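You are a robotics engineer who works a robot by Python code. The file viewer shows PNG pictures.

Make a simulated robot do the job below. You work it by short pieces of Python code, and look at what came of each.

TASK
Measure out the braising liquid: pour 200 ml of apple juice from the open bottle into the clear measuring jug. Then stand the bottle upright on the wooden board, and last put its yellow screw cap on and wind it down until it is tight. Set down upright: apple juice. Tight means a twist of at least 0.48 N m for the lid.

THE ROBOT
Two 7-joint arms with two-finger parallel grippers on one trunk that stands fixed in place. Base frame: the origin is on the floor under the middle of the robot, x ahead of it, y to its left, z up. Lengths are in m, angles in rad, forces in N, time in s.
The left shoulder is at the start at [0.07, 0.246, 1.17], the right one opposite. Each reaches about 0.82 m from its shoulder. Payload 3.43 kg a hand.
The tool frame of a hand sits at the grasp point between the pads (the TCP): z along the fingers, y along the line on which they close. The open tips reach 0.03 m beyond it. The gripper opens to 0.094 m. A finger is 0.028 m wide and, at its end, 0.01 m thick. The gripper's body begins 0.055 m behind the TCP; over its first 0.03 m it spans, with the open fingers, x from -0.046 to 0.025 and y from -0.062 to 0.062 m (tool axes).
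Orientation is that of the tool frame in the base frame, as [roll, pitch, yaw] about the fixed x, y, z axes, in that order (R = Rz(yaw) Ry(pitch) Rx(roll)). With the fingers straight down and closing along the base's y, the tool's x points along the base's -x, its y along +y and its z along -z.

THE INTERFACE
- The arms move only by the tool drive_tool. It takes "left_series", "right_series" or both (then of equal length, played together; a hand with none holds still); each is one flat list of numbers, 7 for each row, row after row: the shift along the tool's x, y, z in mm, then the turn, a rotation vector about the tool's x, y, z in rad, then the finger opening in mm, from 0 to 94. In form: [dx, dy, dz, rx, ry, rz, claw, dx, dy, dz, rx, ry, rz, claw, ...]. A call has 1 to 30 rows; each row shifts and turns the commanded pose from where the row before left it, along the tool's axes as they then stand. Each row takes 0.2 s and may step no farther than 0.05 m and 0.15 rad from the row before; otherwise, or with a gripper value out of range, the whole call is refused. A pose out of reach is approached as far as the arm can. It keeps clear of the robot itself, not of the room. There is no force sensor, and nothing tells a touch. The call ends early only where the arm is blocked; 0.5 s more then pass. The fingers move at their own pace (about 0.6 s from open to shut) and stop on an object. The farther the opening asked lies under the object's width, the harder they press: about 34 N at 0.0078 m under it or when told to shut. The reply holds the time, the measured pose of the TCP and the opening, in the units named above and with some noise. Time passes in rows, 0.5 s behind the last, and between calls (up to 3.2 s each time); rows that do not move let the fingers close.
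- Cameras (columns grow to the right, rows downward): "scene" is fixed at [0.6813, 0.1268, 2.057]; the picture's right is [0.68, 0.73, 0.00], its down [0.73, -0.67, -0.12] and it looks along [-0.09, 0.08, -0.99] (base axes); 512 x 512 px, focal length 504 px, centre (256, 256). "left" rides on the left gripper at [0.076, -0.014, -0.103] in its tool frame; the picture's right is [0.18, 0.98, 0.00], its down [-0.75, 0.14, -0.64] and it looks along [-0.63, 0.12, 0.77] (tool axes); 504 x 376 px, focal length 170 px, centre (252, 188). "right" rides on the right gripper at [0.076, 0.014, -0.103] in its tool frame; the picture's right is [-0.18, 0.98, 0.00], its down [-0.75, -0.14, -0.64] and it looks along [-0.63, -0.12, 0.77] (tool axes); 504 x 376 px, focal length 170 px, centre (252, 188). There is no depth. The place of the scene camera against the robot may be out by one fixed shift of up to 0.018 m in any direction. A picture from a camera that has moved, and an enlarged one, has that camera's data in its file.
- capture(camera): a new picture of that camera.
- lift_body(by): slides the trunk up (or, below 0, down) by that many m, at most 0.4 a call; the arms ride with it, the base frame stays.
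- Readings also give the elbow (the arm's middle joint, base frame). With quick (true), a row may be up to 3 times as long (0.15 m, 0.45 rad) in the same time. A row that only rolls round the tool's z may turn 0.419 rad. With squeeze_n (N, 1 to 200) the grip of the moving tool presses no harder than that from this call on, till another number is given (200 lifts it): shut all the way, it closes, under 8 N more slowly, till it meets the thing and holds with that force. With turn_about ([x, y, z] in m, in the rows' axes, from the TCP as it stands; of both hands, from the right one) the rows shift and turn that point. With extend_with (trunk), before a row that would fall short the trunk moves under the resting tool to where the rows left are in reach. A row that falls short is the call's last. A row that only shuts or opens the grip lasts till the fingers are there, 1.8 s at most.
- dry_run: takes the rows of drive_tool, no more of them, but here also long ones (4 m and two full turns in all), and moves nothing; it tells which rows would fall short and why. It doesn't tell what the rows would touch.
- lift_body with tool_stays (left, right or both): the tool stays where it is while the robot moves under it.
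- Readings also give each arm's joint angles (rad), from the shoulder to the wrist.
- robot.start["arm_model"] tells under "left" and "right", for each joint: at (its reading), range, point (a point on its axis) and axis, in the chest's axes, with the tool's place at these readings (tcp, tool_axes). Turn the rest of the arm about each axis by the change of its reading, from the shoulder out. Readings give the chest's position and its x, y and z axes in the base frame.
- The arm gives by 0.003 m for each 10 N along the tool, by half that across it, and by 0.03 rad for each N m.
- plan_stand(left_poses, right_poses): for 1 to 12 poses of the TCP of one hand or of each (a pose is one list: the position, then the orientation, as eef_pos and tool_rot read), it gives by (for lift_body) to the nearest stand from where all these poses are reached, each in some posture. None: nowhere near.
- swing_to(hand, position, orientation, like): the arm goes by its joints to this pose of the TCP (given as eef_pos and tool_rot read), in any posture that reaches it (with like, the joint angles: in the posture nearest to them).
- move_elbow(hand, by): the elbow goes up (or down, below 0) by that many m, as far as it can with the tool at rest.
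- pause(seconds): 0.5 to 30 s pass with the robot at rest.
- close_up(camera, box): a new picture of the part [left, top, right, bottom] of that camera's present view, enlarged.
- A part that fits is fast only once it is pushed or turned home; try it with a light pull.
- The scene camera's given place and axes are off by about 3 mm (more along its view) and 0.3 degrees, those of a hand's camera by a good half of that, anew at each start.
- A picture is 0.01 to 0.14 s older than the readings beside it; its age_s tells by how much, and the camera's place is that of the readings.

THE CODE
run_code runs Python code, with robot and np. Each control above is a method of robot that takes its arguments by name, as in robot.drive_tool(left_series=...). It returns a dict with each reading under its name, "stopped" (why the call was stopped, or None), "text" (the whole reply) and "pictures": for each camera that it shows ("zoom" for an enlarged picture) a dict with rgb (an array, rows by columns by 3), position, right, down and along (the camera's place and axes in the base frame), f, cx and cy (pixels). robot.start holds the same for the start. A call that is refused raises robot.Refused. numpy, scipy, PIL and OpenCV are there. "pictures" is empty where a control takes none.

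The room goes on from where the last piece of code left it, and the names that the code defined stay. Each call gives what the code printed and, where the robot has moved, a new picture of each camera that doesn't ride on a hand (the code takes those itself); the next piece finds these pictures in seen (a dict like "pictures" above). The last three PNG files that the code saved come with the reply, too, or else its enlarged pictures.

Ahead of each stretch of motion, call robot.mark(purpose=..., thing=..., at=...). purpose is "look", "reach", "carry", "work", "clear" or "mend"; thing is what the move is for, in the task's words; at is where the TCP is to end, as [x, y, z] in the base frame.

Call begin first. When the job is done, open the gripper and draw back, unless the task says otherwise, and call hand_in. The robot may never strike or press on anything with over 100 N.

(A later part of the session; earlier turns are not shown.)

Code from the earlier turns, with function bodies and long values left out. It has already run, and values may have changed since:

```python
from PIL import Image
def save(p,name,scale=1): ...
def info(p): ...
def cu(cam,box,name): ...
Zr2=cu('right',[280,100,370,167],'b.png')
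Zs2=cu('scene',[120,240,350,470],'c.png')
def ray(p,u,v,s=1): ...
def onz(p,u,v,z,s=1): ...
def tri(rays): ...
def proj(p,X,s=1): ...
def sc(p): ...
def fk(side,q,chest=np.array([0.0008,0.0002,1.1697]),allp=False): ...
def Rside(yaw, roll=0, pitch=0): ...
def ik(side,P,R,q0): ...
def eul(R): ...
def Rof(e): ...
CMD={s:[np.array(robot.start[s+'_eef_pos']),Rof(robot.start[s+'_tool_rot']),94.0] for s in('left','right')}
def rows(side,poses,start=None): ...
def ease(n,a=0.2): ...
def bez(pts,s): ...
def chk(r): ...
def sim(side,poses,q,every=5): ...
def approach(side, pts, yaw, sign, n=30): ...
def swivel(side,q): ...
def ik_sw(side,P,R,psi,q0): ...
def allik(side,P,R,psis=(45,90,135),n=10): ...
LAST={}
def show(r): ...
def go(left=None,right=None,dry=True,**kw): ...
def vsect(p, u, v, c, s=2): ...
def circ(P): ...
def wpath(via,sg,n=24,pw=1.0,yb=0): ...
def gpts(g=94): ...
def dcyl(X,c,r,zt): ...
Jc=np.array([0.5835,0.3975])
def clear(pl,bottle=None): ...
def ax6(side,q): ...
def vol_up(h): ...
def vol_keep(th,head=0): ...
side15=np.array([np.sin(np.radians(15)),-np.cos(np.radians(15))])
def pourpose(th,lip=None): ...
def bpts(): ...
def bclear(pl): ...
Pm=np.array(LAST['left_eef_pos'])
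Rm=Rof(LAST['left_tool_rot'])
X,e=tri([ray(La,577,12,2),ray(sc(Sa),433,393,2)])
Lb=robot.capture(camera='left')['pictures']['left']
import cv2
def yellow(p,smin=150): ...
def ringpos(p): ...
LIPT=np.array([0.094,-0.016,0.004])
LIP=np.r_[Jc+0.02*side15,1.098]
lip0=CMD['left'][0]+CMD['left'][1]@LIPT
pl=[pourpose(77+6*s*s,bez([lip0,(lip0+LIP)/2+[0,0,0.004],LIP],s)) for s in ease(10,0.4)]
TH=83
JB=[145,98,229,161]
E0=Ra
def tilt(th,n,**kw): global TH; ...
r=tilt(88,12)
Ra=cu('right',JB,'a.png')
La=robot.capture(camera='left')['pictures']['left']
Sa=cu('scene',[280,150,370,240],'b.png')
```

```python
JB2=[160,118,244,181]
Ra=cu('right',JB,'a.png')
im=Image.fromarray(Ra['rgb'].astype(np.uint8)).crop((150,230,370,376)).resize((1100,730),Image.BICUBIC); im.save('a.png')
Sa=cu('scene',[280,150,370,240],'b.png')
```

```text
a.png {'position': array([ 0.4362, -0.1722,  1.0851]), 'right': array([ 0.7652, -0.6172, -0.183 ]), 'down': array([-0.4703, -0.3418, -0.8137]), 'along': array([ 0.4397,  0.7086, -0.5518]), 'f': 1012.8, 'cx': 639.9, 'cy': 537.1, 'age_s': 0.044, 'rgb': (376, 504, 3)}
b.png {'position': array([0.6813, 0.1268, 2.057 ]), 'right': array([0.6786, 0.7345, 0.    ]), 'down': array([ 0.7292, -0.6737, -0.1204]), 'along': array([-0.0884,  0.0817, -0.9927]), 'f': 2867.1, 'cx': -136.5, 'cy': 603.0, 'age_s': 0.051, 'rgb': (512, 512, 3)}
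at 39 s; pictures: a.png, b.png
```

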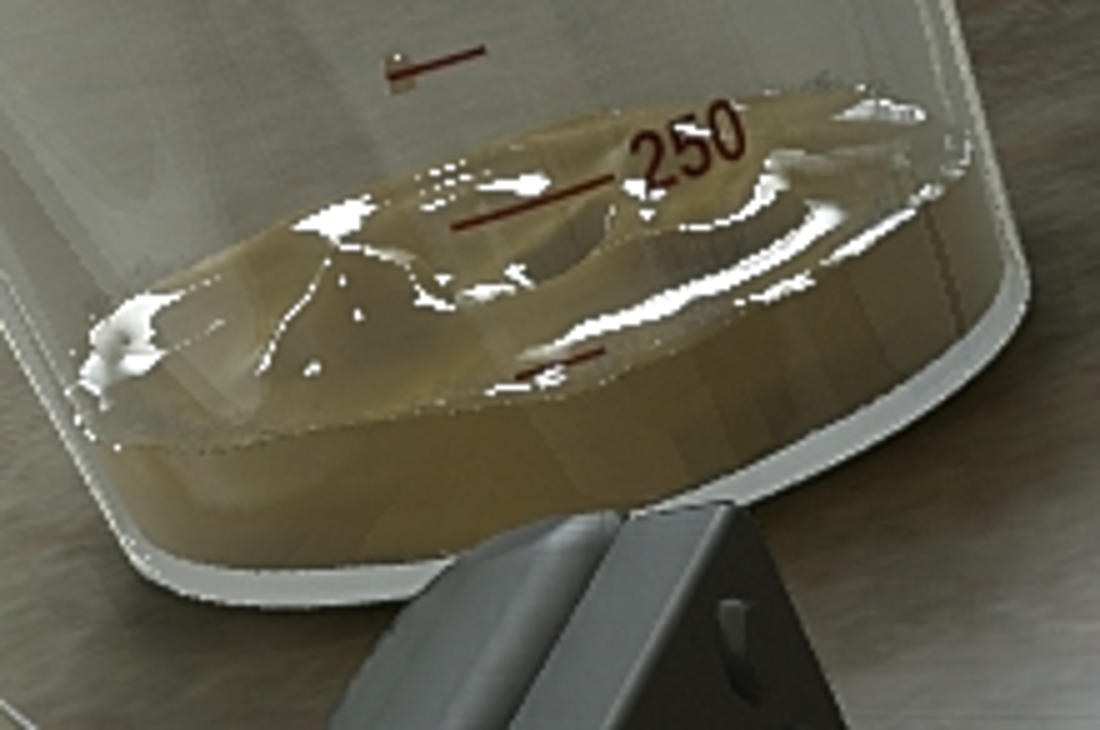

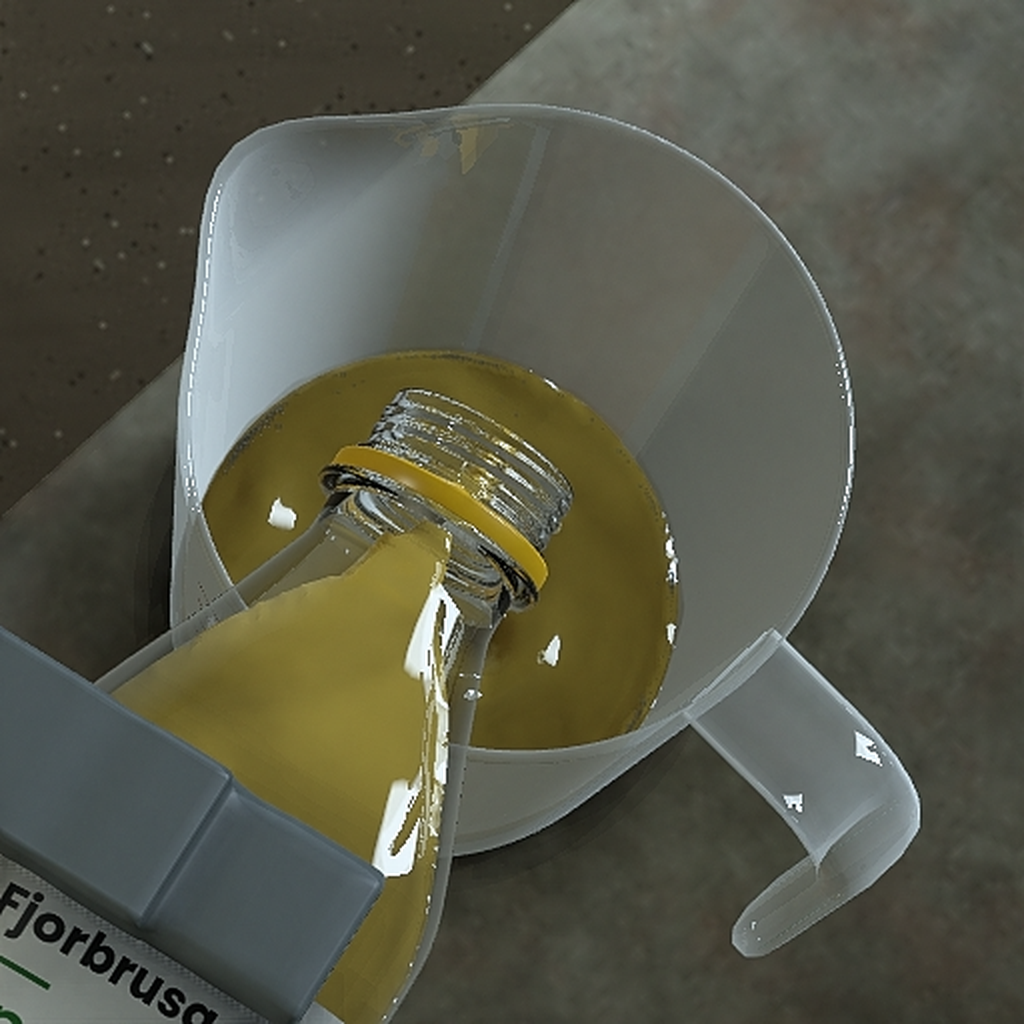

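```python
from scipy import ndimage as ndi
from PIL import ImageDraw
def markpts(p):
    a=p['rgb'].astype(float); red=a[...,0]-a[...,1]-0.15*a[...,1]
    out={}
    for k,(u,v) in {1000:(184,90),875:(188,123),750:(208,151),625:(212,183),500:(232,210),375:(237,242.5),250:(256,270),125:(262,302.5)}.items():
        U,V=np.meshgrid(np.arange(504)+0.5,np.arange(376)+0.5)
        du=U-u;dv=V-v+0.27*du; m=(abs(du)<(18 if k%250==0 else 12))&(abs(dv)<4)
        w=np.clip(red,0,None)*m; out[k]=np.array([(w*U).sum(),(w*V).sum()])/w.sum()
    return out
MK=markpts(E0); print(MK)
def cone_hit(p,u,v,c,r0,k,far=False,s=1):
    o,d=ray(p,u,v,s); ts=np.linspace(0.4,0.8,8001); X=o+ts[:,None]*d
    ins=np.linalg.norm(X[:,:2]-c,axis=1)<r0+k*(X[:,2]-0.91); i=np.nonzero(ins)[0]
    return X[i[-1] if far else i[0]]
# silhouette of the jug in this camera
for l,r_ in [((353,680),(709,565)),((228,425),(653,345)),((130,270),(585,110))]: print(vsect(E0,*l,Jc),vsect(E0,*r_,Jc))
JR=Jc+np.array([0.0015,0]); R0o,KO=0.0497,0.058
mz={k:cone_hit(E0,*MK[k],JR,R0o,KO)[2] for k in MK}; print(mz)
ks=np.array(sorted(mz)); zfit=np.polyfit(ks,[mz[k] for k in ks],2); print('z(0),z(200)',np.polyval(zfit,[0,200]),np.polyval(zfit,ks)-[mz[k] for k in ks])
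def ring(z,dr=-0.0018,n=200,a0=0,a1=2*np.pi):
    a=np.linspace(a0,a1,n); r_=R0o+KO*(z-0.91)+dr; return np.c_[JR[0]+r_*np.cos(a),JR[1]+r_*np.sin(a),np.full(n,z)]
def overlay(p,vols,name,crop=(150,220,370,366),S=5):
    im=Image.fromarray(p['rgb'].astype(np.uint8)).crop(crop).resize(((crop[2]-crop[0])*S,(crop[3]-crop[1])*S),Image.BICUBIC); d=ImageDraw.Draw(im)
    q=dict(E0); 
    for vv,col in vols:
        for x,y in (proj(q,ring(np.polyval(zfit,vv),n=70))-crop[:2])*S: d.ellipse([x-1.3,y-1.3,x+1.3,y+1.3],fill=col)
    im.save(name)
Ra=robot.close_up(camera='right',box=JB)['pictures']['zoom']
overlay(Ra,[(0,'cyan'),(100,'blue'),(200,'red')],'a.png'); overlay(Ra,[],'b.png')
Sa=cu('scene',[280,150,370,240],'c.png')
```

```text
{1000: array([181.5862,  91.2333]), 875: array([186.9802, 123.2974]), 750: array([207.259 , 151.1179]), 625: array([211.7475, 183.3347]), 500: array([232.803 , 210.3454]), 375: array([237.0678, 242.7495]), 250: array([256.5503, 270.6004]), 125: array([259.7794, 303.4561])}
(np.float64(-0.0488), np.float64(0.9158)) (np.float64(0.0511), np.float64(0.9163))
(np.float64(-0.0498), np.float64(0.9856)) (np.float64(0.0566), np.float64(0.9762))
(np.float64(-0.0548), np.float64(1.0246)) (np.float64(0.0599), np.float64(1.0335))
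{1000: np.float64(1.0350179662801182), 875: np.float64(1.0219733109354512), 750: np.float64(1.0085837082781997), 625: np.float64(0.9946898102589642), 500: np.float64(0.9805104248490182), 375: np.float64(0.9656007144662835), 250: np.float64(0.9501260505339698), 125: np.float64(0.9340577659223914)}
z(0),z(200) [0.9177 0.9438] [ 0.0001 -0.     -0.0001 -0.0001  0.0001  0.0001  0.0001 -0.0001]
c.png {'position': array([0.6813, 0.1268, 2.057 ]), 'right': array([0.6786, 0.7345, 0.    ]), 'down': array([ 0.7292, -0.6737, -0.1204]), 'along': array([-0.0884,  0.0817, -0.9927]), 'f': 2867.1, 'cx': -136.5, 'cy': 603.0, 'age_s': 0.026, 'rgb': (512, 512, 3)}
at 44 s; pictures: a.png, b.png, c.png
```

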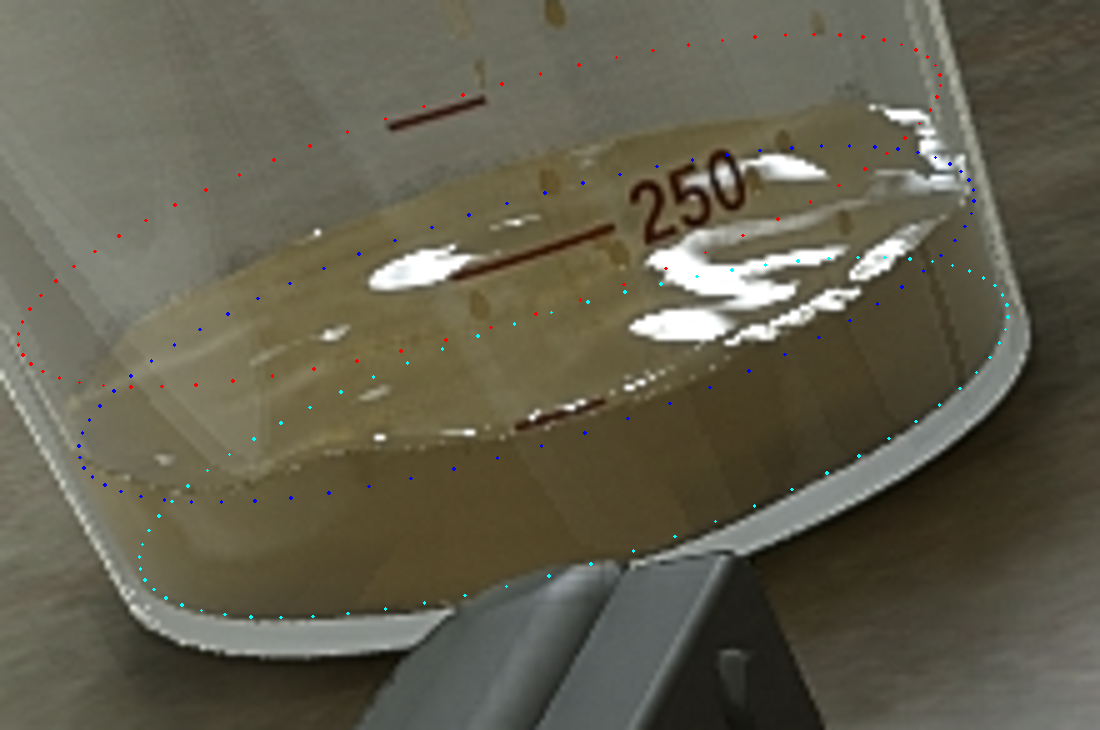

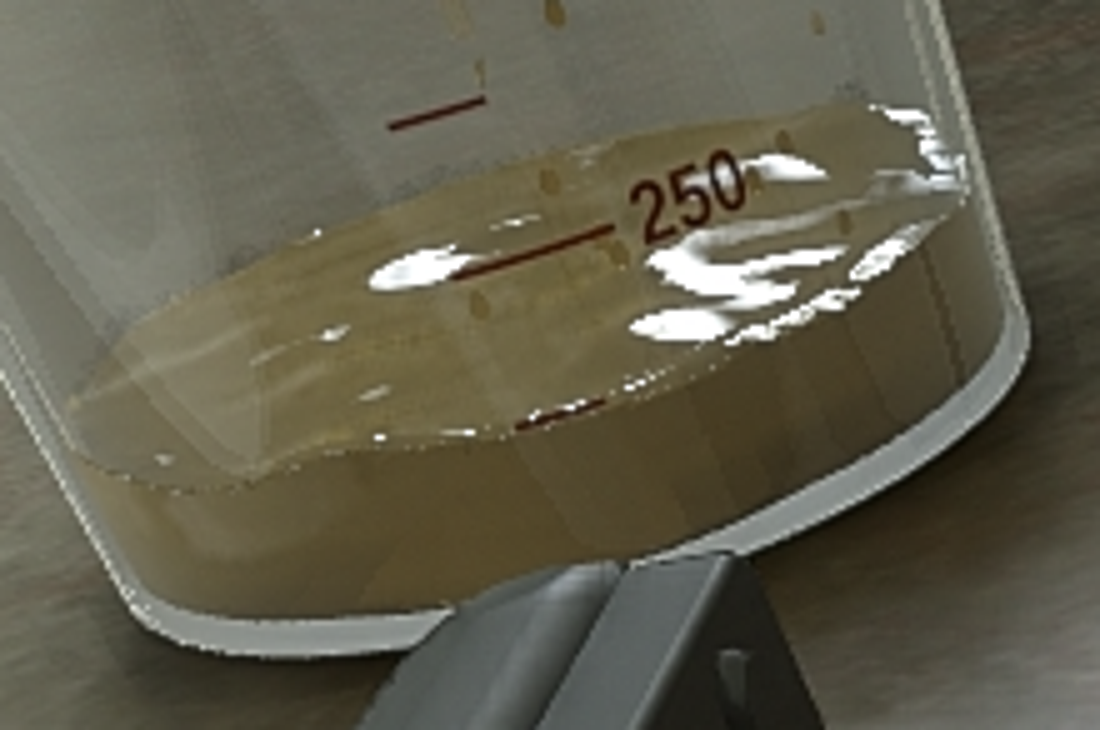

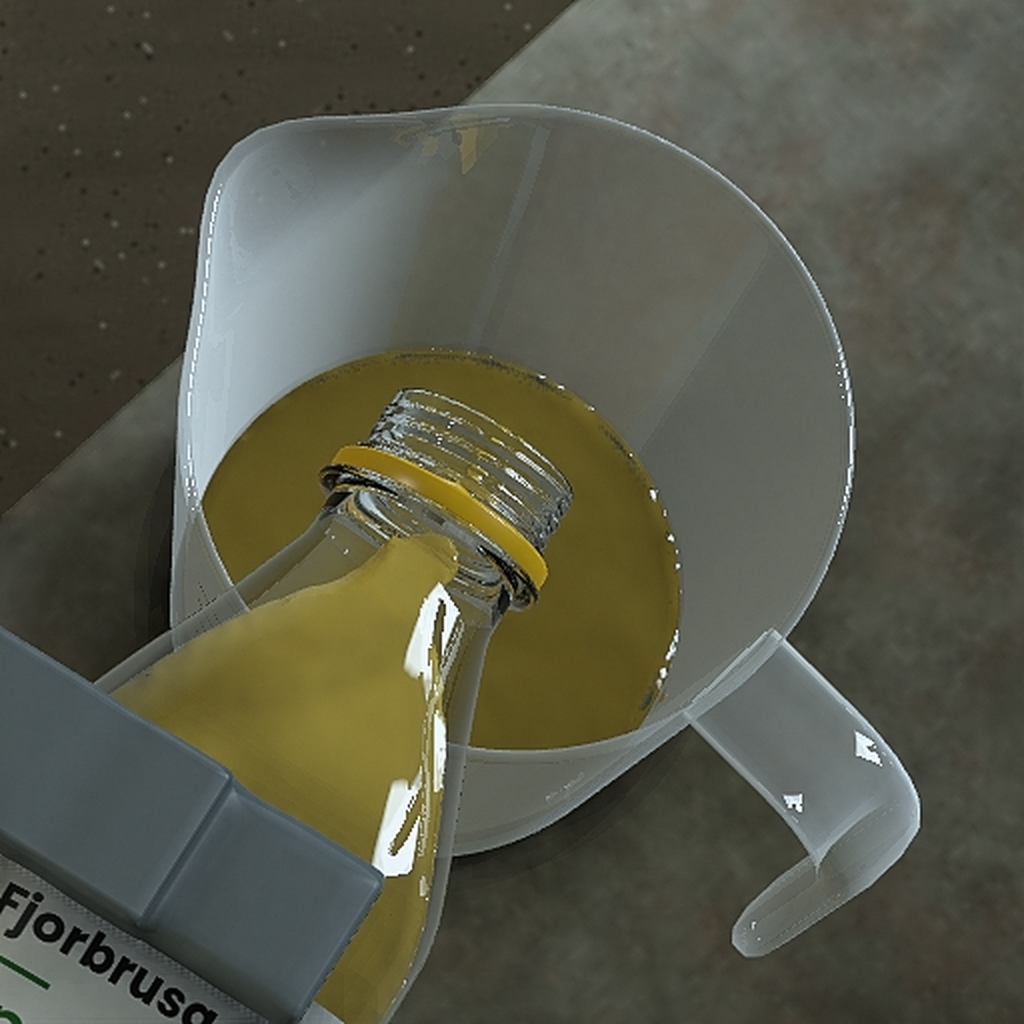

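```python
VV=np.arange(60,270,1.0); ZV=np.polyval(zfit,VV)
az0=np.arctan2(*(np.array(E0['position'])[:2]-JR)[::-1])
def strip(p,azs,sh=(0,0)):
    rr_=R0o+KO*(ZV-0.91)-0.0018
    X=np.stack([JR[0]+rr_[:,None]*np.cos(azs),JR[1]+rr_[:,None]*np.sin(azs),ZV[:,None]+0*azs],-1)
    uv=proj(E0,X)+np.array(sh)-0.5; a=p['rgb'].astype(float)
    return np.stack([ndi.map_coordinates(a[...,c],[uv[...,1],uv[...,0]],order=1) for c in range(3)],-1)
def shift(p):
    a=cv2.cvtColor(E0['rgb'].astype(np.uint8),cv2.COLOR_RGB2GRAY)[120:225,195:290].astype(np.float32); b=cv2.cvtColor(p['rgb'].astype(np.uint8),cv2.COLOR_RGB2GRAY)[120:225,195:290].astype(np.float32)
    a=E0['rgb'][120:225,205:290].astype(np.float32); b=p['rgb'][120:225,205:290].astype(np.float32)
    f=lambda x:np.clip(x[...,0]-x[...,1]-10,0,None)
    return cv2.phaseCorrelate(f(a),f(b))[0]
def level(p,dbg=None):
    sh=shift(p); sh=sh if np.hypot(*sh)<4 else (0,0)
    far=strip(p,az0+np.pi+np.linspace(-1.0,1.0,60),sh)
    y=((far[...,0]+far[...,1])/2-far[...,2])/(far.mean(-1)+1); y[far.min(-1)>200]=np.nan
    hi=np.nanmedian(y[:20]); lo=np.nanmedian(y[-20:]); c=np.nan_to_num((y-lo)/(hi-lo)-0.5,nan=0.3)
    vf=VV[np.argmax(np.cumsum(np.clip(c,-.5,.5),0),0)]
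    fr=strip(p,az0+np.linspace(-1.0,1.0,60),sh); g_=ndi.gaussian_filter1d(np.minimum(fr[...,1],150),2,axis=0)
    gr=np.gradient(g_,axis=0); m=np.abs(VV-np.median(vf))<25
    vn=VV[m][np.argmax(gr[m],0)]
    if dbg: Image.fromarray(np.hstack([far,fr])[::-1].astype(np.uint8)).resize((960,840),Image.BICUBIC).save(dbg)
    return round(float(np.mean(np.sort(vf)[10:-10])),1),round(float(np.mean(np.sort(vn)[15:-15])),1),np.round(sh,2)
print(level(Ra,'a.png'))
Ra2=robot.close_up(camera='right',box=JB); print(Ra2['text'][:200]); Ra2=Ra2['pictures']['zoom']; print(level(Ra2,'b.png'))
overlay(Ra2,[(140,'blue'),(200,'red')],'c.png')
```

```text
(131.5, 121.6, array([0.24, 0.06]))
5.97 times; it has an f, cx and cy of its own
(132.1, 130.5, array([0.4 , 0.28]))
at 47 s; pictures: a.png, b.png, c.png
```

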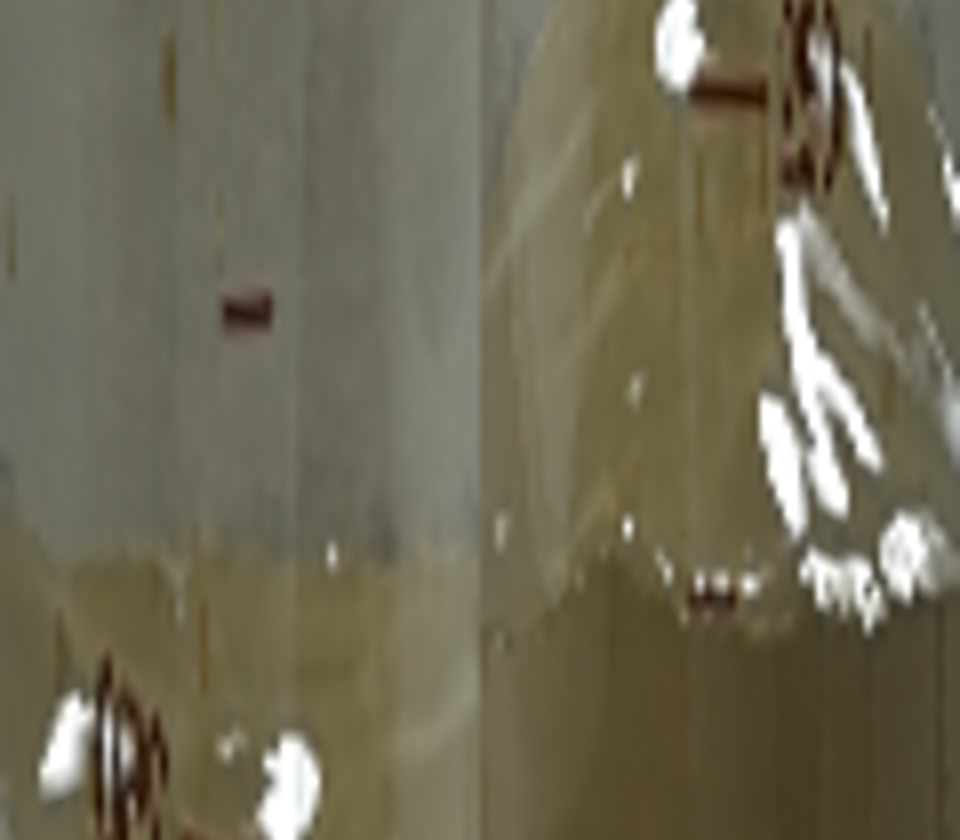

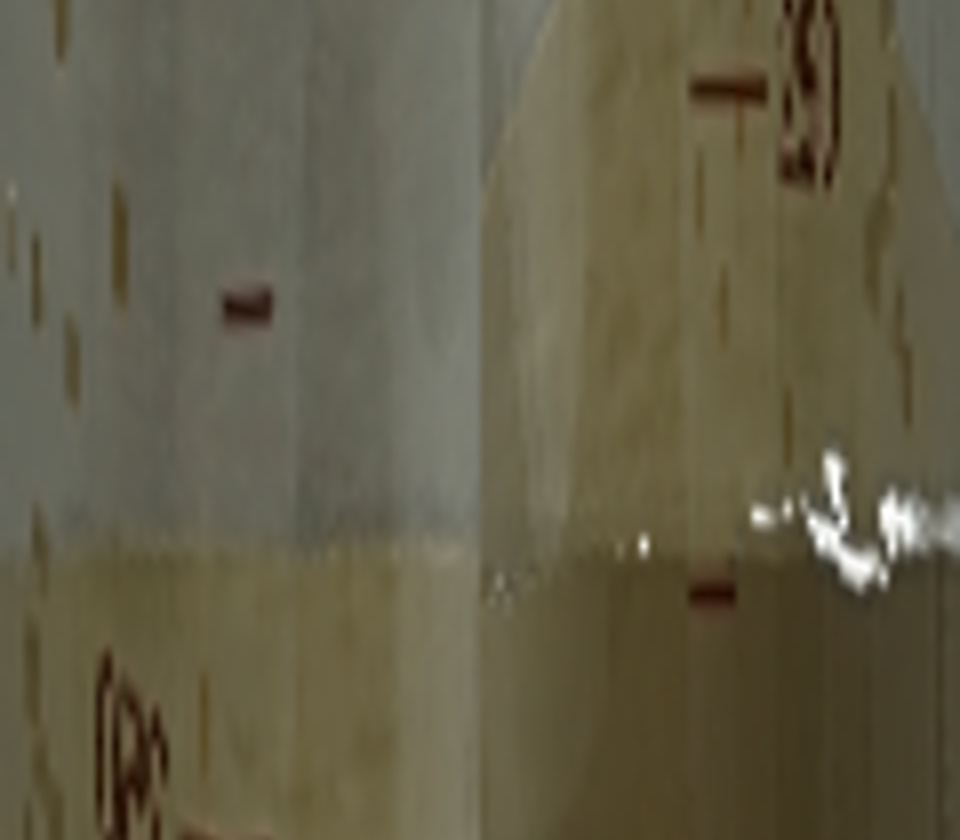

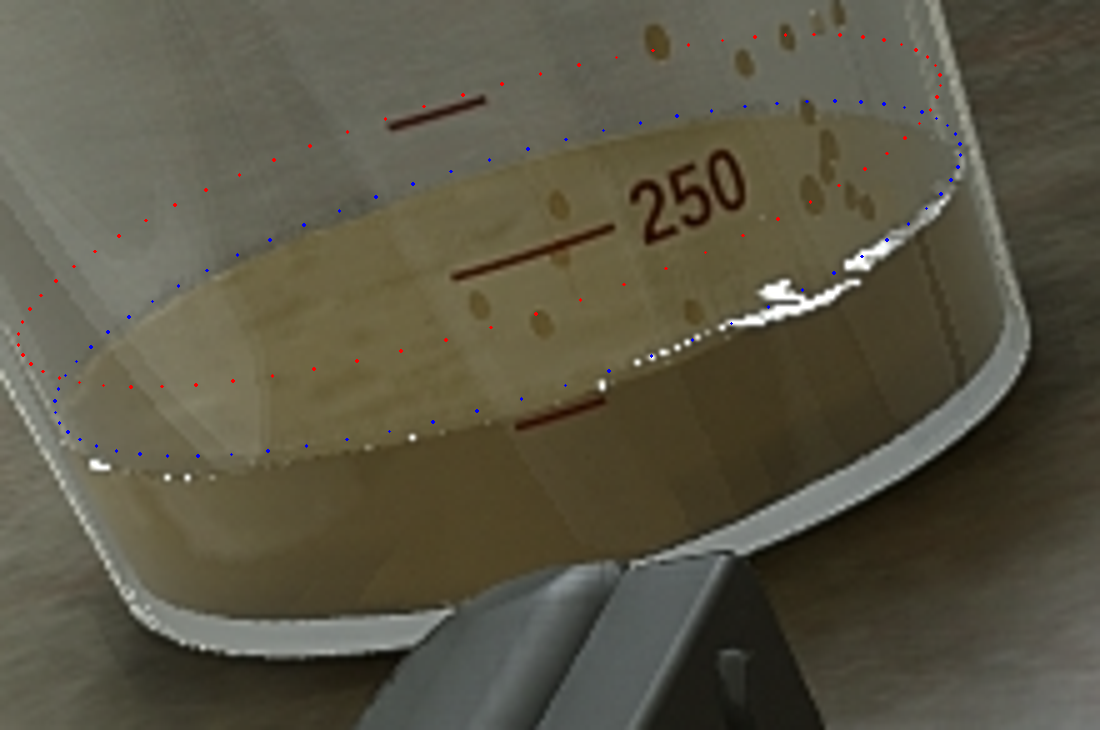

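```python
robot.mark(purpose='work',thing='apple juice',at=list(pourpose(90.4)[0]))
r=tilt(90.4,6); log=[]
for i in range(24):
    p=robot.close_up(camera='right',box=JB)['pictures']['zoom']; f_,n_,sh=level(p); v=(f_+n_)/2 if abs(f_-n_)<14 else f_
    log.append(v); print(i,f_,n_,sh)
    est=v if len(log)<2 else (v+log[-2]+2)/2
    if est>=196 or v>=202: break
r=tilt(85.5,3)
for i in range(3):
    p=robot.close_up(camera='right',box=JB)['pictures']['zoom']; print(level(p))
overlay(p,[(200,'red')],'a.png')
```

```text
t 49.7 tilt 90.4 gap 0.0773 None
0 140.8 144.1 [0.4  0.38]
1 147.8 150.4 [0.56 0.27]
2 154.5 155.9 [0.77 0.36]
3 162.9 160.1 [0.59 0.35]
4 155.3 159.7 [0.74 0.36]
5 164.3 168.7 [0.43 0.29]
6 158.8 170.5 [0.54 0.31]
7 169.3 174.5 [0.57 0.24]
8 177.4 181.6 [0.79 0.22]
9 185.6 177.3 [0.6  0.34]
10 179.6 184.7 [0.84 0.12]
11 186.7 192.0 [0.88 0.24]
12 183.6 187.5 [0.56 0.23]
13 180.8 189.9 [0.93 0.17]
14 188.3 181.9 [0.59 0.38]
15 187.3 187.9 [0.9  0.17]
16 185.2 184.4 [0.47 0.36]
17 190.0 188.6 [0.56 0.35]
18 189.1 186.4 [0.92 0.21]
19 187.8 187.2 [0.87 0.14]
20 190.8 189.3 [0.87 0.17]
21 190.2 189.7 [0.81 0.11]
22 191.6 190.1 [0.88 0.16]
23 191.1 189.3 [0.83 0.12]
t 64.0 tilt 85.65 gap 0.0772 None
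(193.6, 196.4, array([0.69, 0.27]))
(193.8, 196.1, array([0.64, 0.19]))
(194.4, 196.1, array([0.59, 0.24]))
at 65 s; pictures: scene, a.png
```

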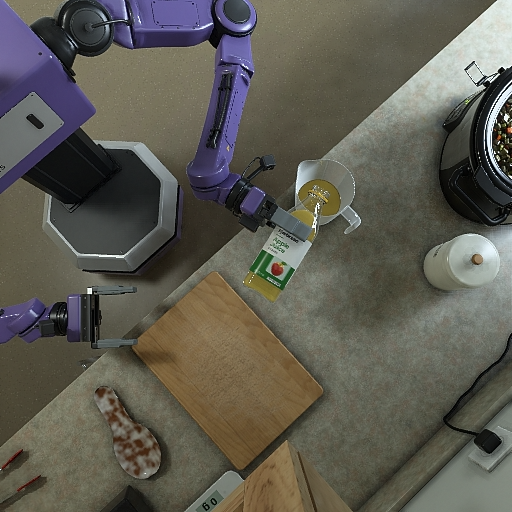

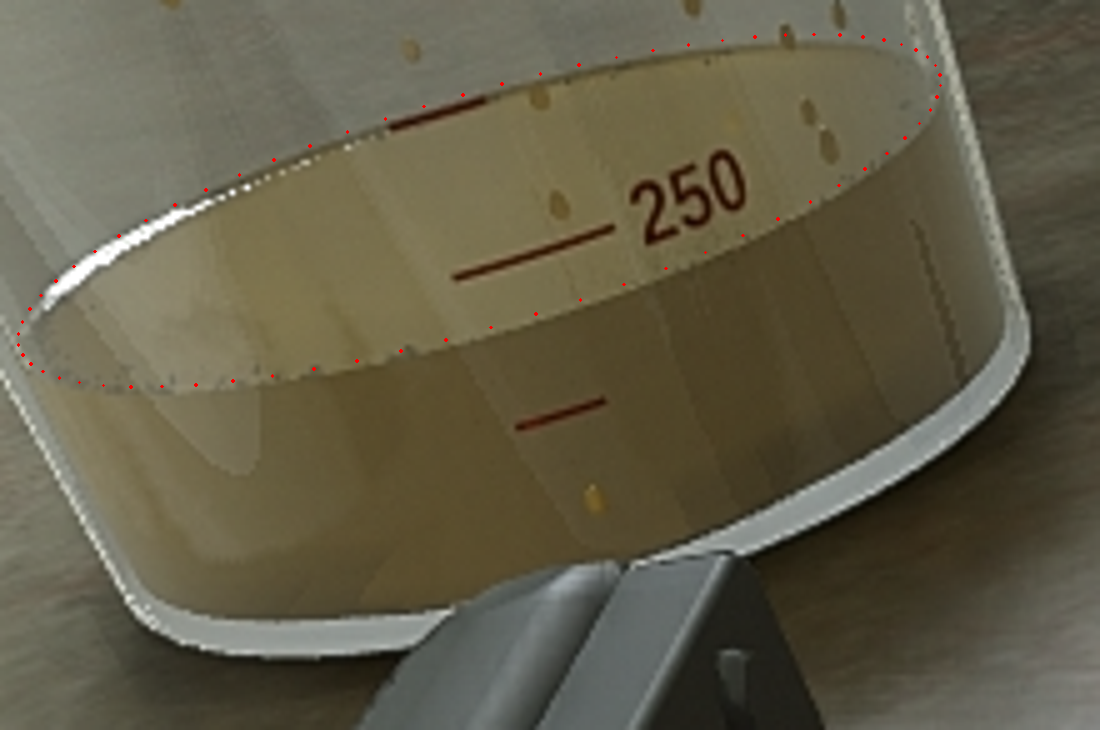

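```python
p=robot.close_up(camera='right',box=JB)['pictures']['zoom']; print(level(p,'a.png')); save(p,'b.png',2)
Sa=cu('scene',[265,140,385,260],'c.png')
```

```text
(193.9, 196.0, array([0.5 , 0.26]))
c.png {'position': array([0.6813, 0.1268, 2.057 ]), 'right': array([0.6786, 0.7345, 0.    ]), 'down': array([ 0.7292, -0.6737, -0.1204]), 'along': array([-0.0884,  0.0817, -0.9927]), 'f': 2150.3, 'cx': -38.4, 'cy': 494.9, 'age_s': 0.04, 'rgb': (512, 512, 3)}
at 65 s; pictures: a.png, b.png, c.png
```

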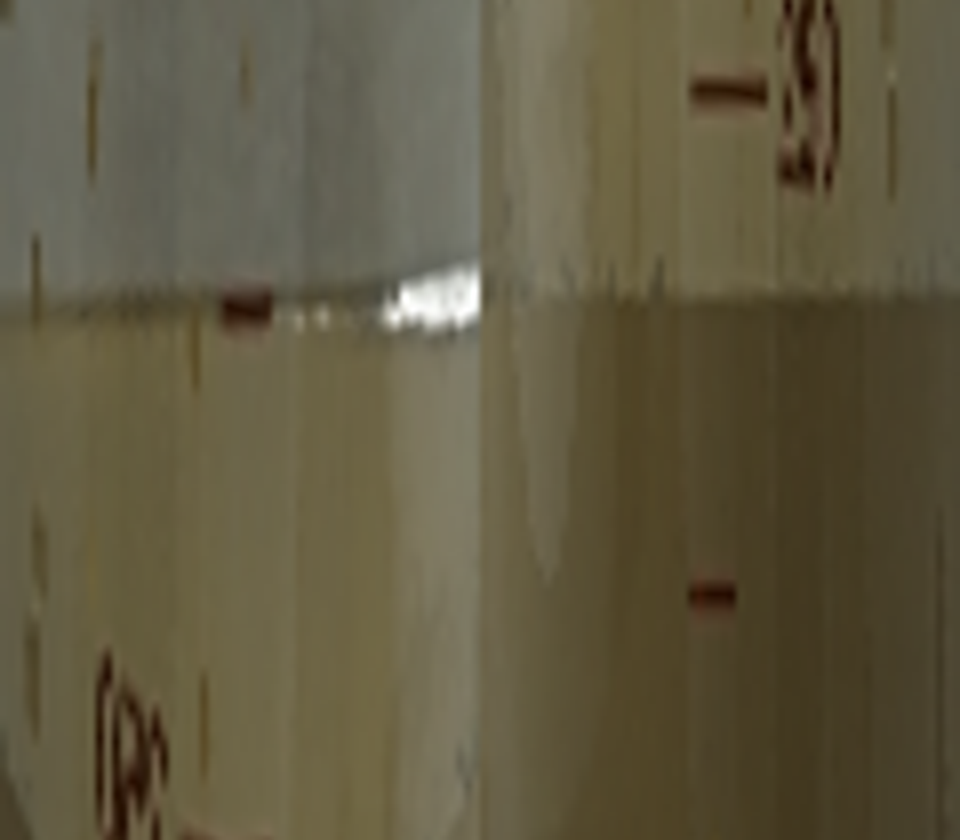

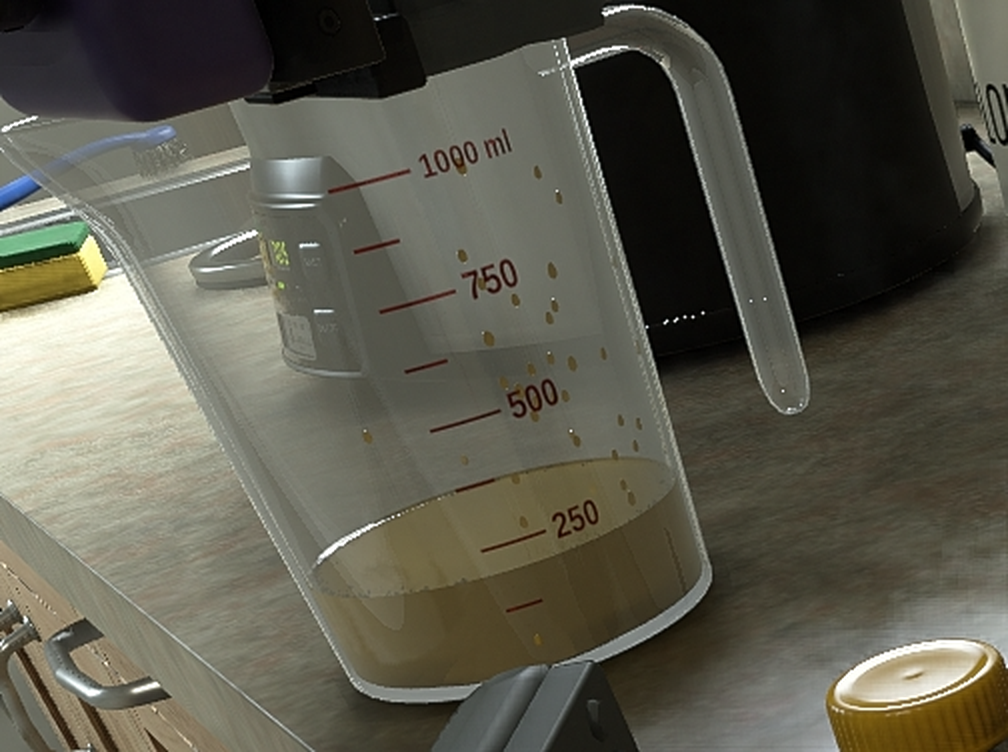

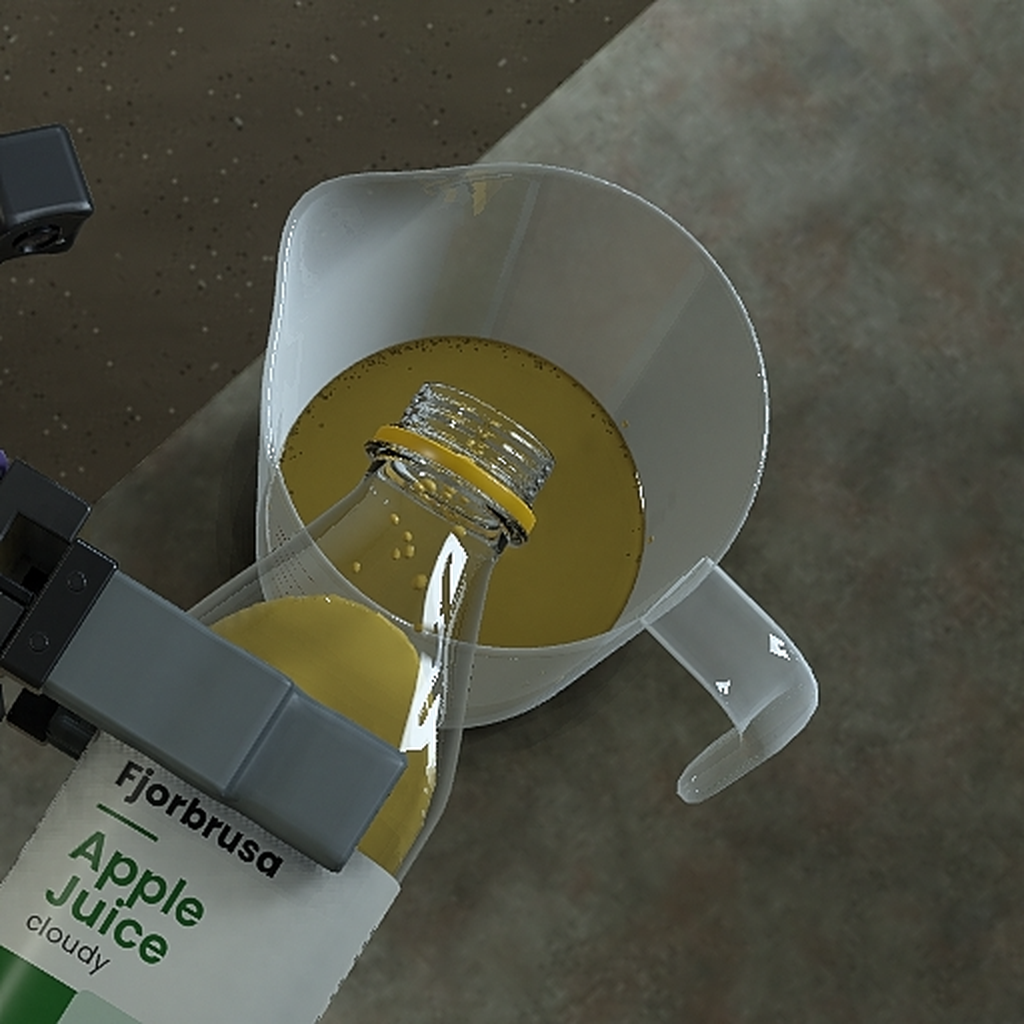

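```python
def tilt2(th,n):
    global TH
    pl=[pourpose(TH+(th-TH)*np.sin(np.pi/2*(i+1)/n)) for i in range(n)]
    r=robot.drive_tool(left_series=rows('left',pl)); CMD['left']=[pl[-1][0],pl[-1][1],0]; TH=th; LAST.update(r)
    R=Rof(r['left_tool_rot']); print('t',r['time_s'],'tilt',round(np.degrees(np.arccos(R[2,0])),2),'gap',r['left_finger_gap'],r['stopped'])
robot.mark(purpose='work',thing='apple juice',at=list(pourpose(90.9)[0]))
tilt2(90.9,8); log=[]
for i in range(10):
    p=robot.close_up(camera='right',box=JB)['pictures']['zoom']; f_,n_,sh=level(p); v=(f_+n_)/2 if abs(f_-n_)<14 else f_
    log.append(v); print(i,f_,n_,sh)
    if i==3: overlay(p,[(200,'red')],'b.png')
    if len(log)>=3 and np.mean(log[-3:])>=197: break
r=tilt(87,3)
for i in range(3):
    p=robot.close_up(camera='right',box=JB)['pictures']['zoom']; print(level(p))
overlay(p,[(200,'red')],'a.png')
```

```text
t 66.8 tilt 90.69 gap 0.0772 None
0 193.4 196.1 [0.54 0.23]
1 198.8 200.7 [0.65 0.27]
2 199.7 202.0 [0.53 0.37]
t 69.7 tilt 87.08 gap 0.0772 None
(203.6, 202.2, array([0.95, 0.12]))
(203.8, 202.3, array([0.95, 0.2 ]))
(203.8, 202.0, array([0.9 , 0.15]))
at 71 s; pictures: scene, a.png
```

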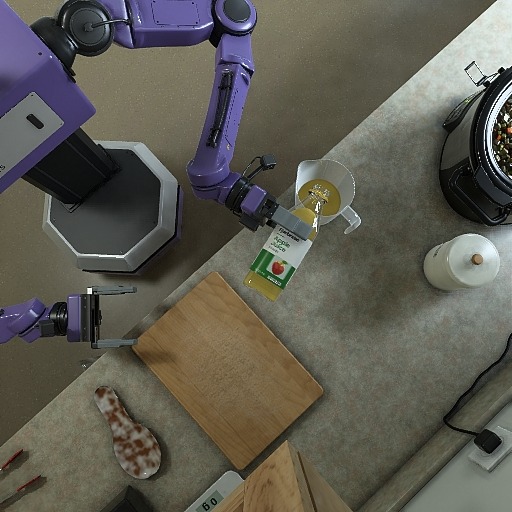

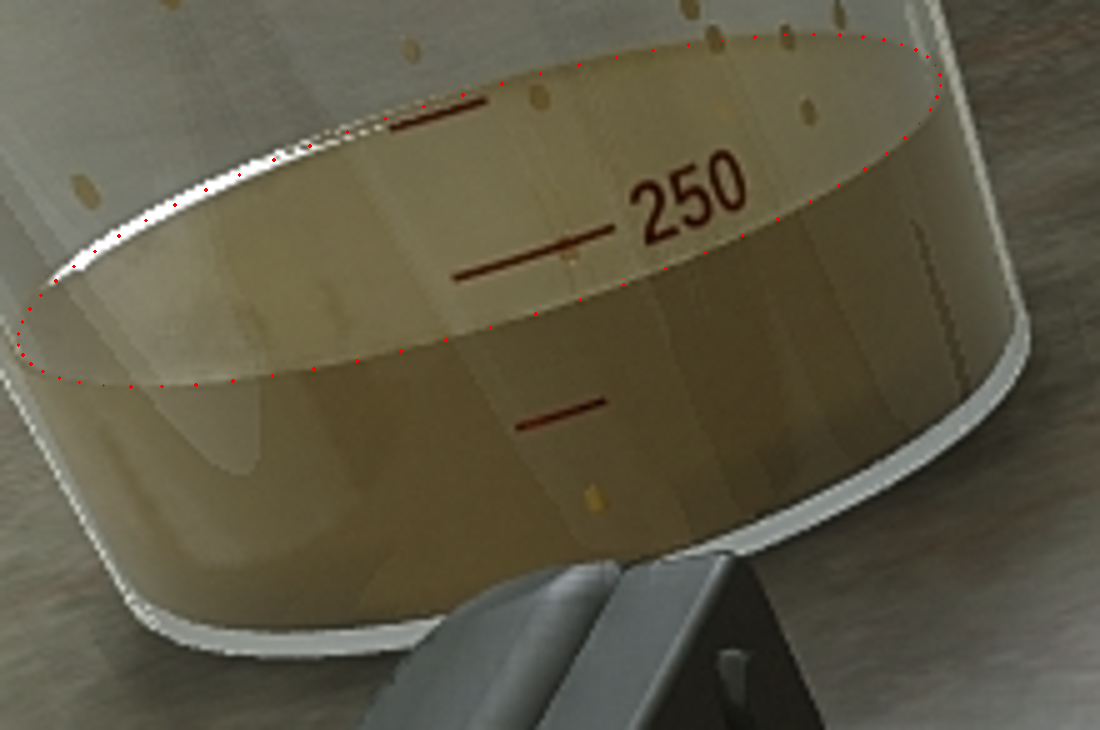

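```python
p=robot.close_up(camera='right',box=JB)['pictures']['zoom']; print(level(p)); save(p,'a.png',2)
Rc=cu('right',[195,130,325,227],'b.png')
print('seam',tri([ray(Zr2,214,263,2),ray(sc(Zs2),374,178,2)]))
```

```text
(202.3, 202.4, array([0.97, 0.21]))
b.png {'position': array([ 0.4361, -0.1723,  1.0851]), 'right': array([ 0.7652, -0.6172, -0.183 ]), 'down': array([-0.4702, -0.3417, -0.8137]), 'along': array([ 0.4397,  0.7087, -0.5517]), 'f': 657.8, 'cx': 221.0, 'cy': 224.8, 'age_s': 0.028, 'rgb': (376, 504, 3)}
seam (array([0.5412, 0.0909, 0.9274]), [array([ 0.0001, -0.0003, -0.    ]), array([-0.0001,  0.0003,  0.    ])])
at 71 s; pictures: a.png, b.png
```

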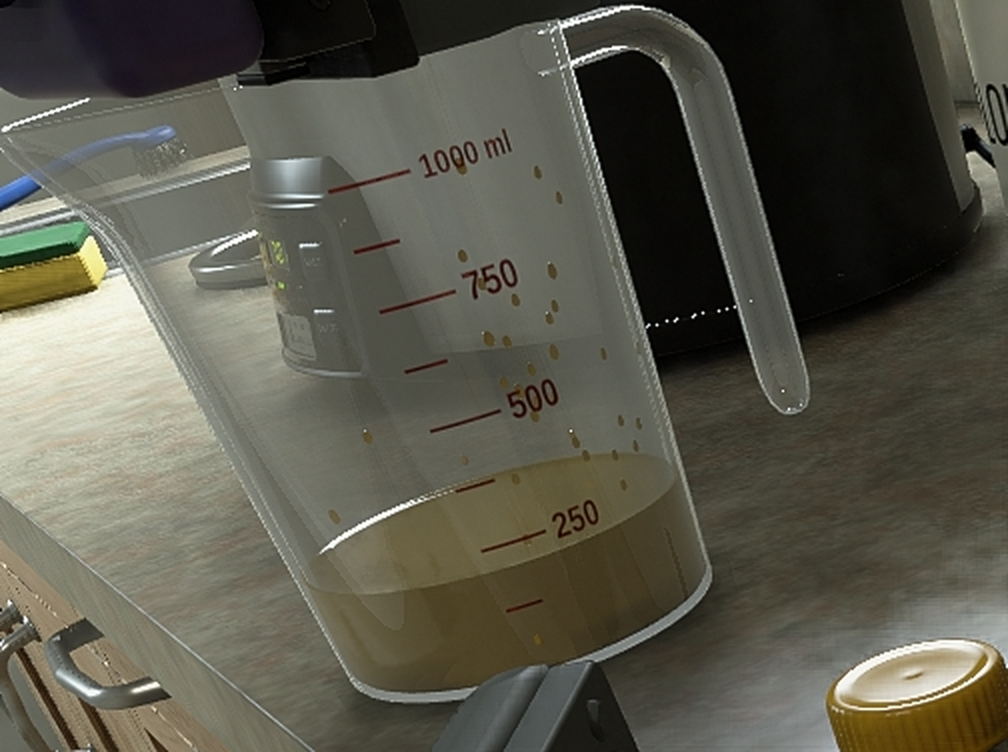

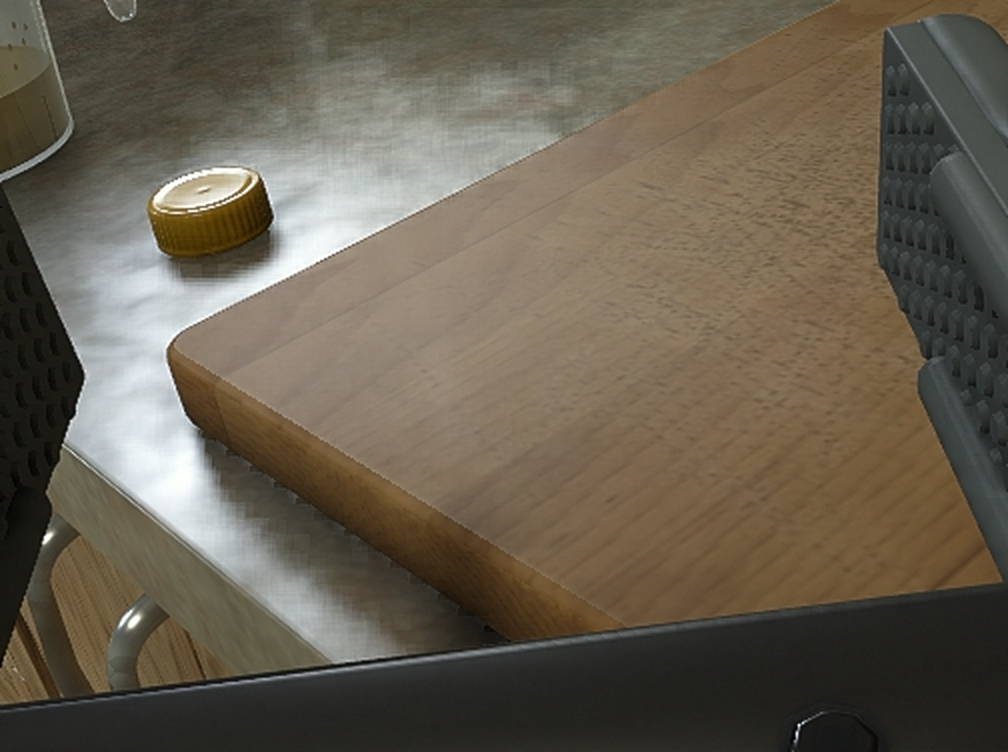

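```python
print('seam',tri([ray(Zr2,214,263,2),ray(sc(Zs2),374,178,2),ray(Rc,216,376,2)]))
print(vsect(Rc,216,376,np.array([0.5412,0.0909])),vsect(Rc,233,449,np.array([0.5405,0.0909])))
print('cap',vsect(Rc,206,189,np.array([0.6103,0.22])),vsect(Rc,158,246,np.array([0.6103,0.22])),vsect(Rc,272,219,np.array([0.6103,0.22])))
ZBD=0.928; T=np.array([0.612,0.043]); YB=-43
Pe=np.r_[T-0.004*Rside(YB)[:2,2],ZBD+0.142+0.015]; P0=CMD['left'][0].copy(); pl=[]
for s in ease(26,0.25):
    a=1-(1-min(s/0.92,1))**1.4; b=np.clip((s-0.15)/0.85,0,1); b=b*b*(3-2*b)*0.5+b*0.5
    pl.append((bez([P0,P0+[0.005,-0.03,0.005],Pe+[0.01,0.06,0.025],Pe],s),Rside(15+(YB-15)*b,-TH*(1-a)),0))
def bclear(pl):
    a=np.linspace(0,6.28,120); rim=np.c_[Jc[0]+0.059*np.cos(a),Jc[1]+0.059*np.sin(a),np.full(120,1.066)]; o=[]
    for P,R,g_ in pl:
        X=(bpts()+[-0.035,0,0.004])@R.T+P; o.append([np.linalg.norm(X[:,None]-rim[None],axis=2).min(),X[:,2].min()])
    return np.array(o).round(3)
print(chk(rows('left',pl)),bclear(pl).T,clear([(p,R,78) for p,R,_ in pl]))
robot.mark(purpose='carry',thing='apple juice bottle',at=list(Pe-[0,0,0.015]))
r=go(left=pl)
if r:
    La=robot.capture(camera='left')['pictures']['left']; save(La,'a.png',2); print(ringpos(La))
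    Ra=robot.capture(camera='right')['pictures']['right']; save(Ra,'b.png',2)
```

```text
seam (array([0.5409, 0.0905, 0.9342]), [array([0.0021, 0.0005, 0.0009]), array([-0.0013, -0.0002,  0.0002]), array([-0.0008, -0.0003, -0.0011])])
(np.float64(0.0005), np.float64(0.9353)) (np.float64(-0.0005), np.float64(0.9146))
cap (np.float64(0.0007), np.float64(0.927)) (np.float64(-0.0205), np.float64(0.9126)) (np.float64(0.0193), np.float64(0.9108))
(26, np.float64(15.2), np.float64(0.117)) [[0.022 0.024 0.027 0.031 0.036 0.043 0.052 0.063 0.075 0.088 0.102 0.115
  0.129 0.143 0.158 0.173 0.187 0.202 0.215 0.226 0.235 0.243 0.249 0.253
  0.255 0.256]
 [1.06  1.057 1.051 1.043 1.033 1.022 1.01  0.999 0.99  0.982 0.975 0.969
  0.965 0.961 0.958 0.956 0.955 0.954 0.952 0.951 0.95  0.947 0.946 0.944
  0.943 0.943]] [0.023 0.038 0.12  0.08 ]
t 76.1 stopped None
left [0.6082 0.0463 1.0864] dP(mm) [-0.9  0.6  1.4] dR(tool) [ 0.0019 -0.0031 -0.0049] gap 0.0772 q [ 1.19  0.85  1.77  1.9  -0.37  0.31  1.52] elb [0.27 0.45 1.1 ]
right [ 0.496  -0.0789  1.0191] dP(mm) [ 0.   1.1 -0.9] dR(tool) [ 0.0009 -0.0049 -0.0003] gap 0.0942 q [ 0.73  1.1   1.92  2.16 -1.62  0.33  2.49] elb [ 0.18 -0.49  1.06]
chest [-0.0013, -0.0003, 1.1717]
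(array([ 51.71, 278.12]), 994)
at 76 s; pictures: scene, a.png, b.png
```

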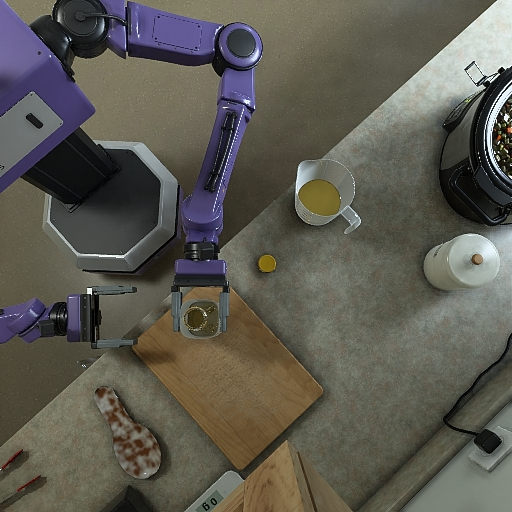

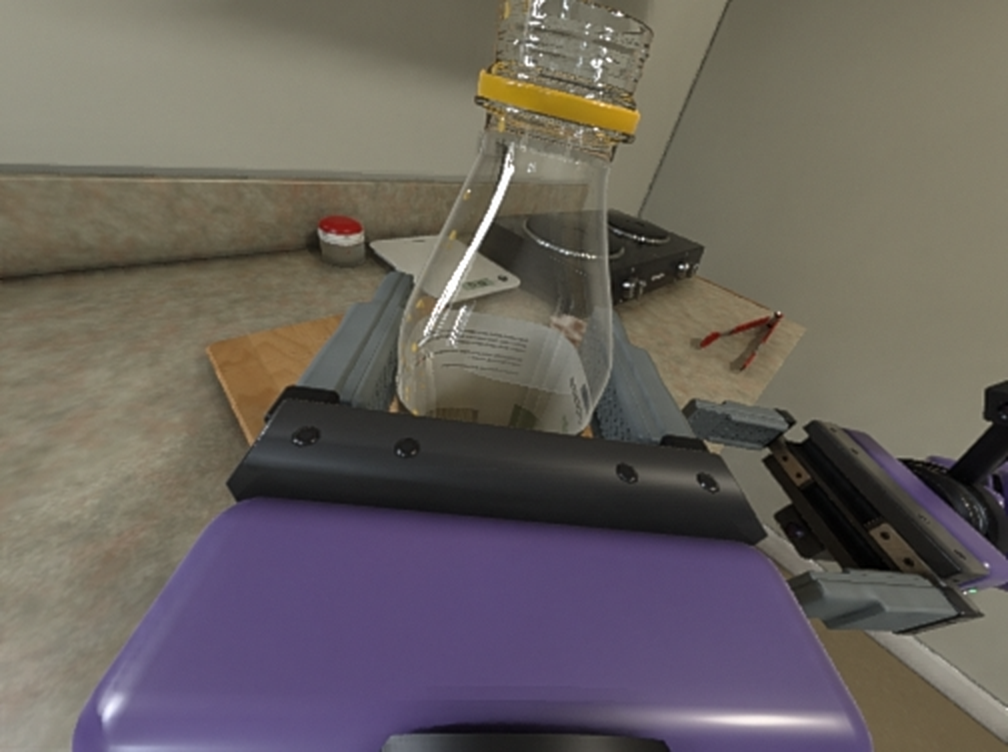

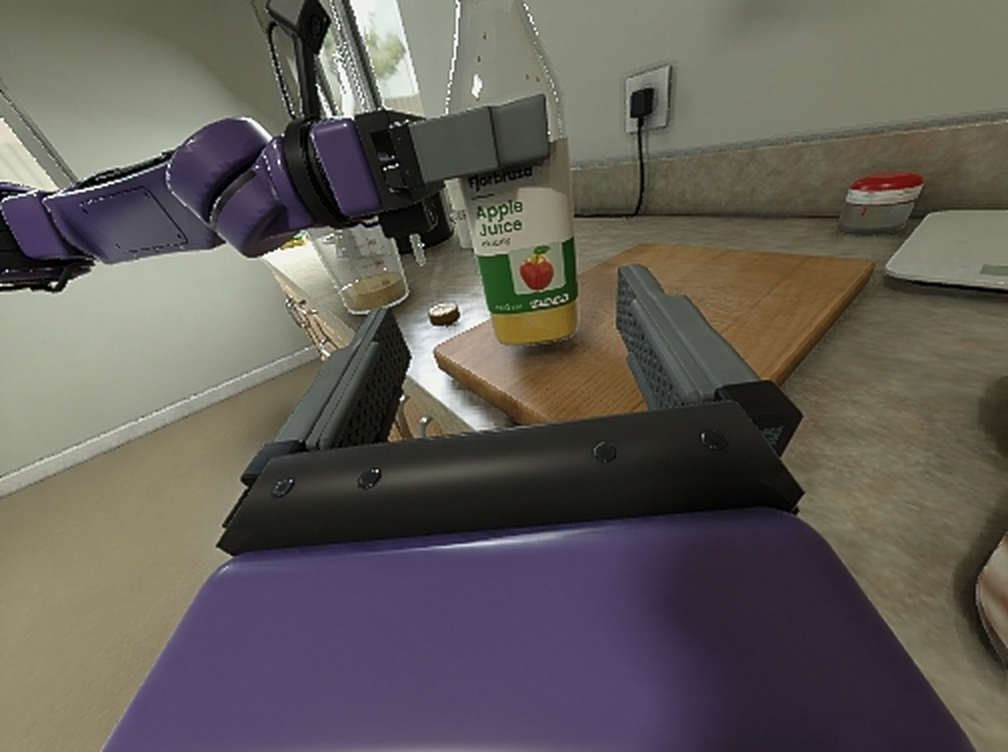

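```python
Rd=cu('right',[195,120,325,217],'a.png')
Sd=cu('scene',[155,270,245,360],'b.png')
```

```text
a.png {'position': array([ 0.4361, -0.1725,  1.0851]), 'right': array([ 0.7652, -0.6172, -0.1831]), 'down': array([-0.4702, -0.3416, -0.8138]), 'along': array([ 0.4398,  0.7088, -0.5516]), 'f': 657.8, 'cx': 221.0, 'cy': 263.6, 'age_s': 0.048, 'rgb': (376, 504, 3)}
b.png {'position': array([0.6813, 0.1268, 2.057 ]), 'right': array([0.6786, 0.7345, 0.    ]), 'down': array([ 0.7292, -0.6737, -0.1204]), 'along': array([-0.0884,  0.0817, -0.9927]), 'f': 2867.1, 'cx': 574.6, 'cy': -79.6, 'age_s': 0.033, 'rgb': (512, 512, 3)}
at 76 s; pictures: a.png, b.png
```

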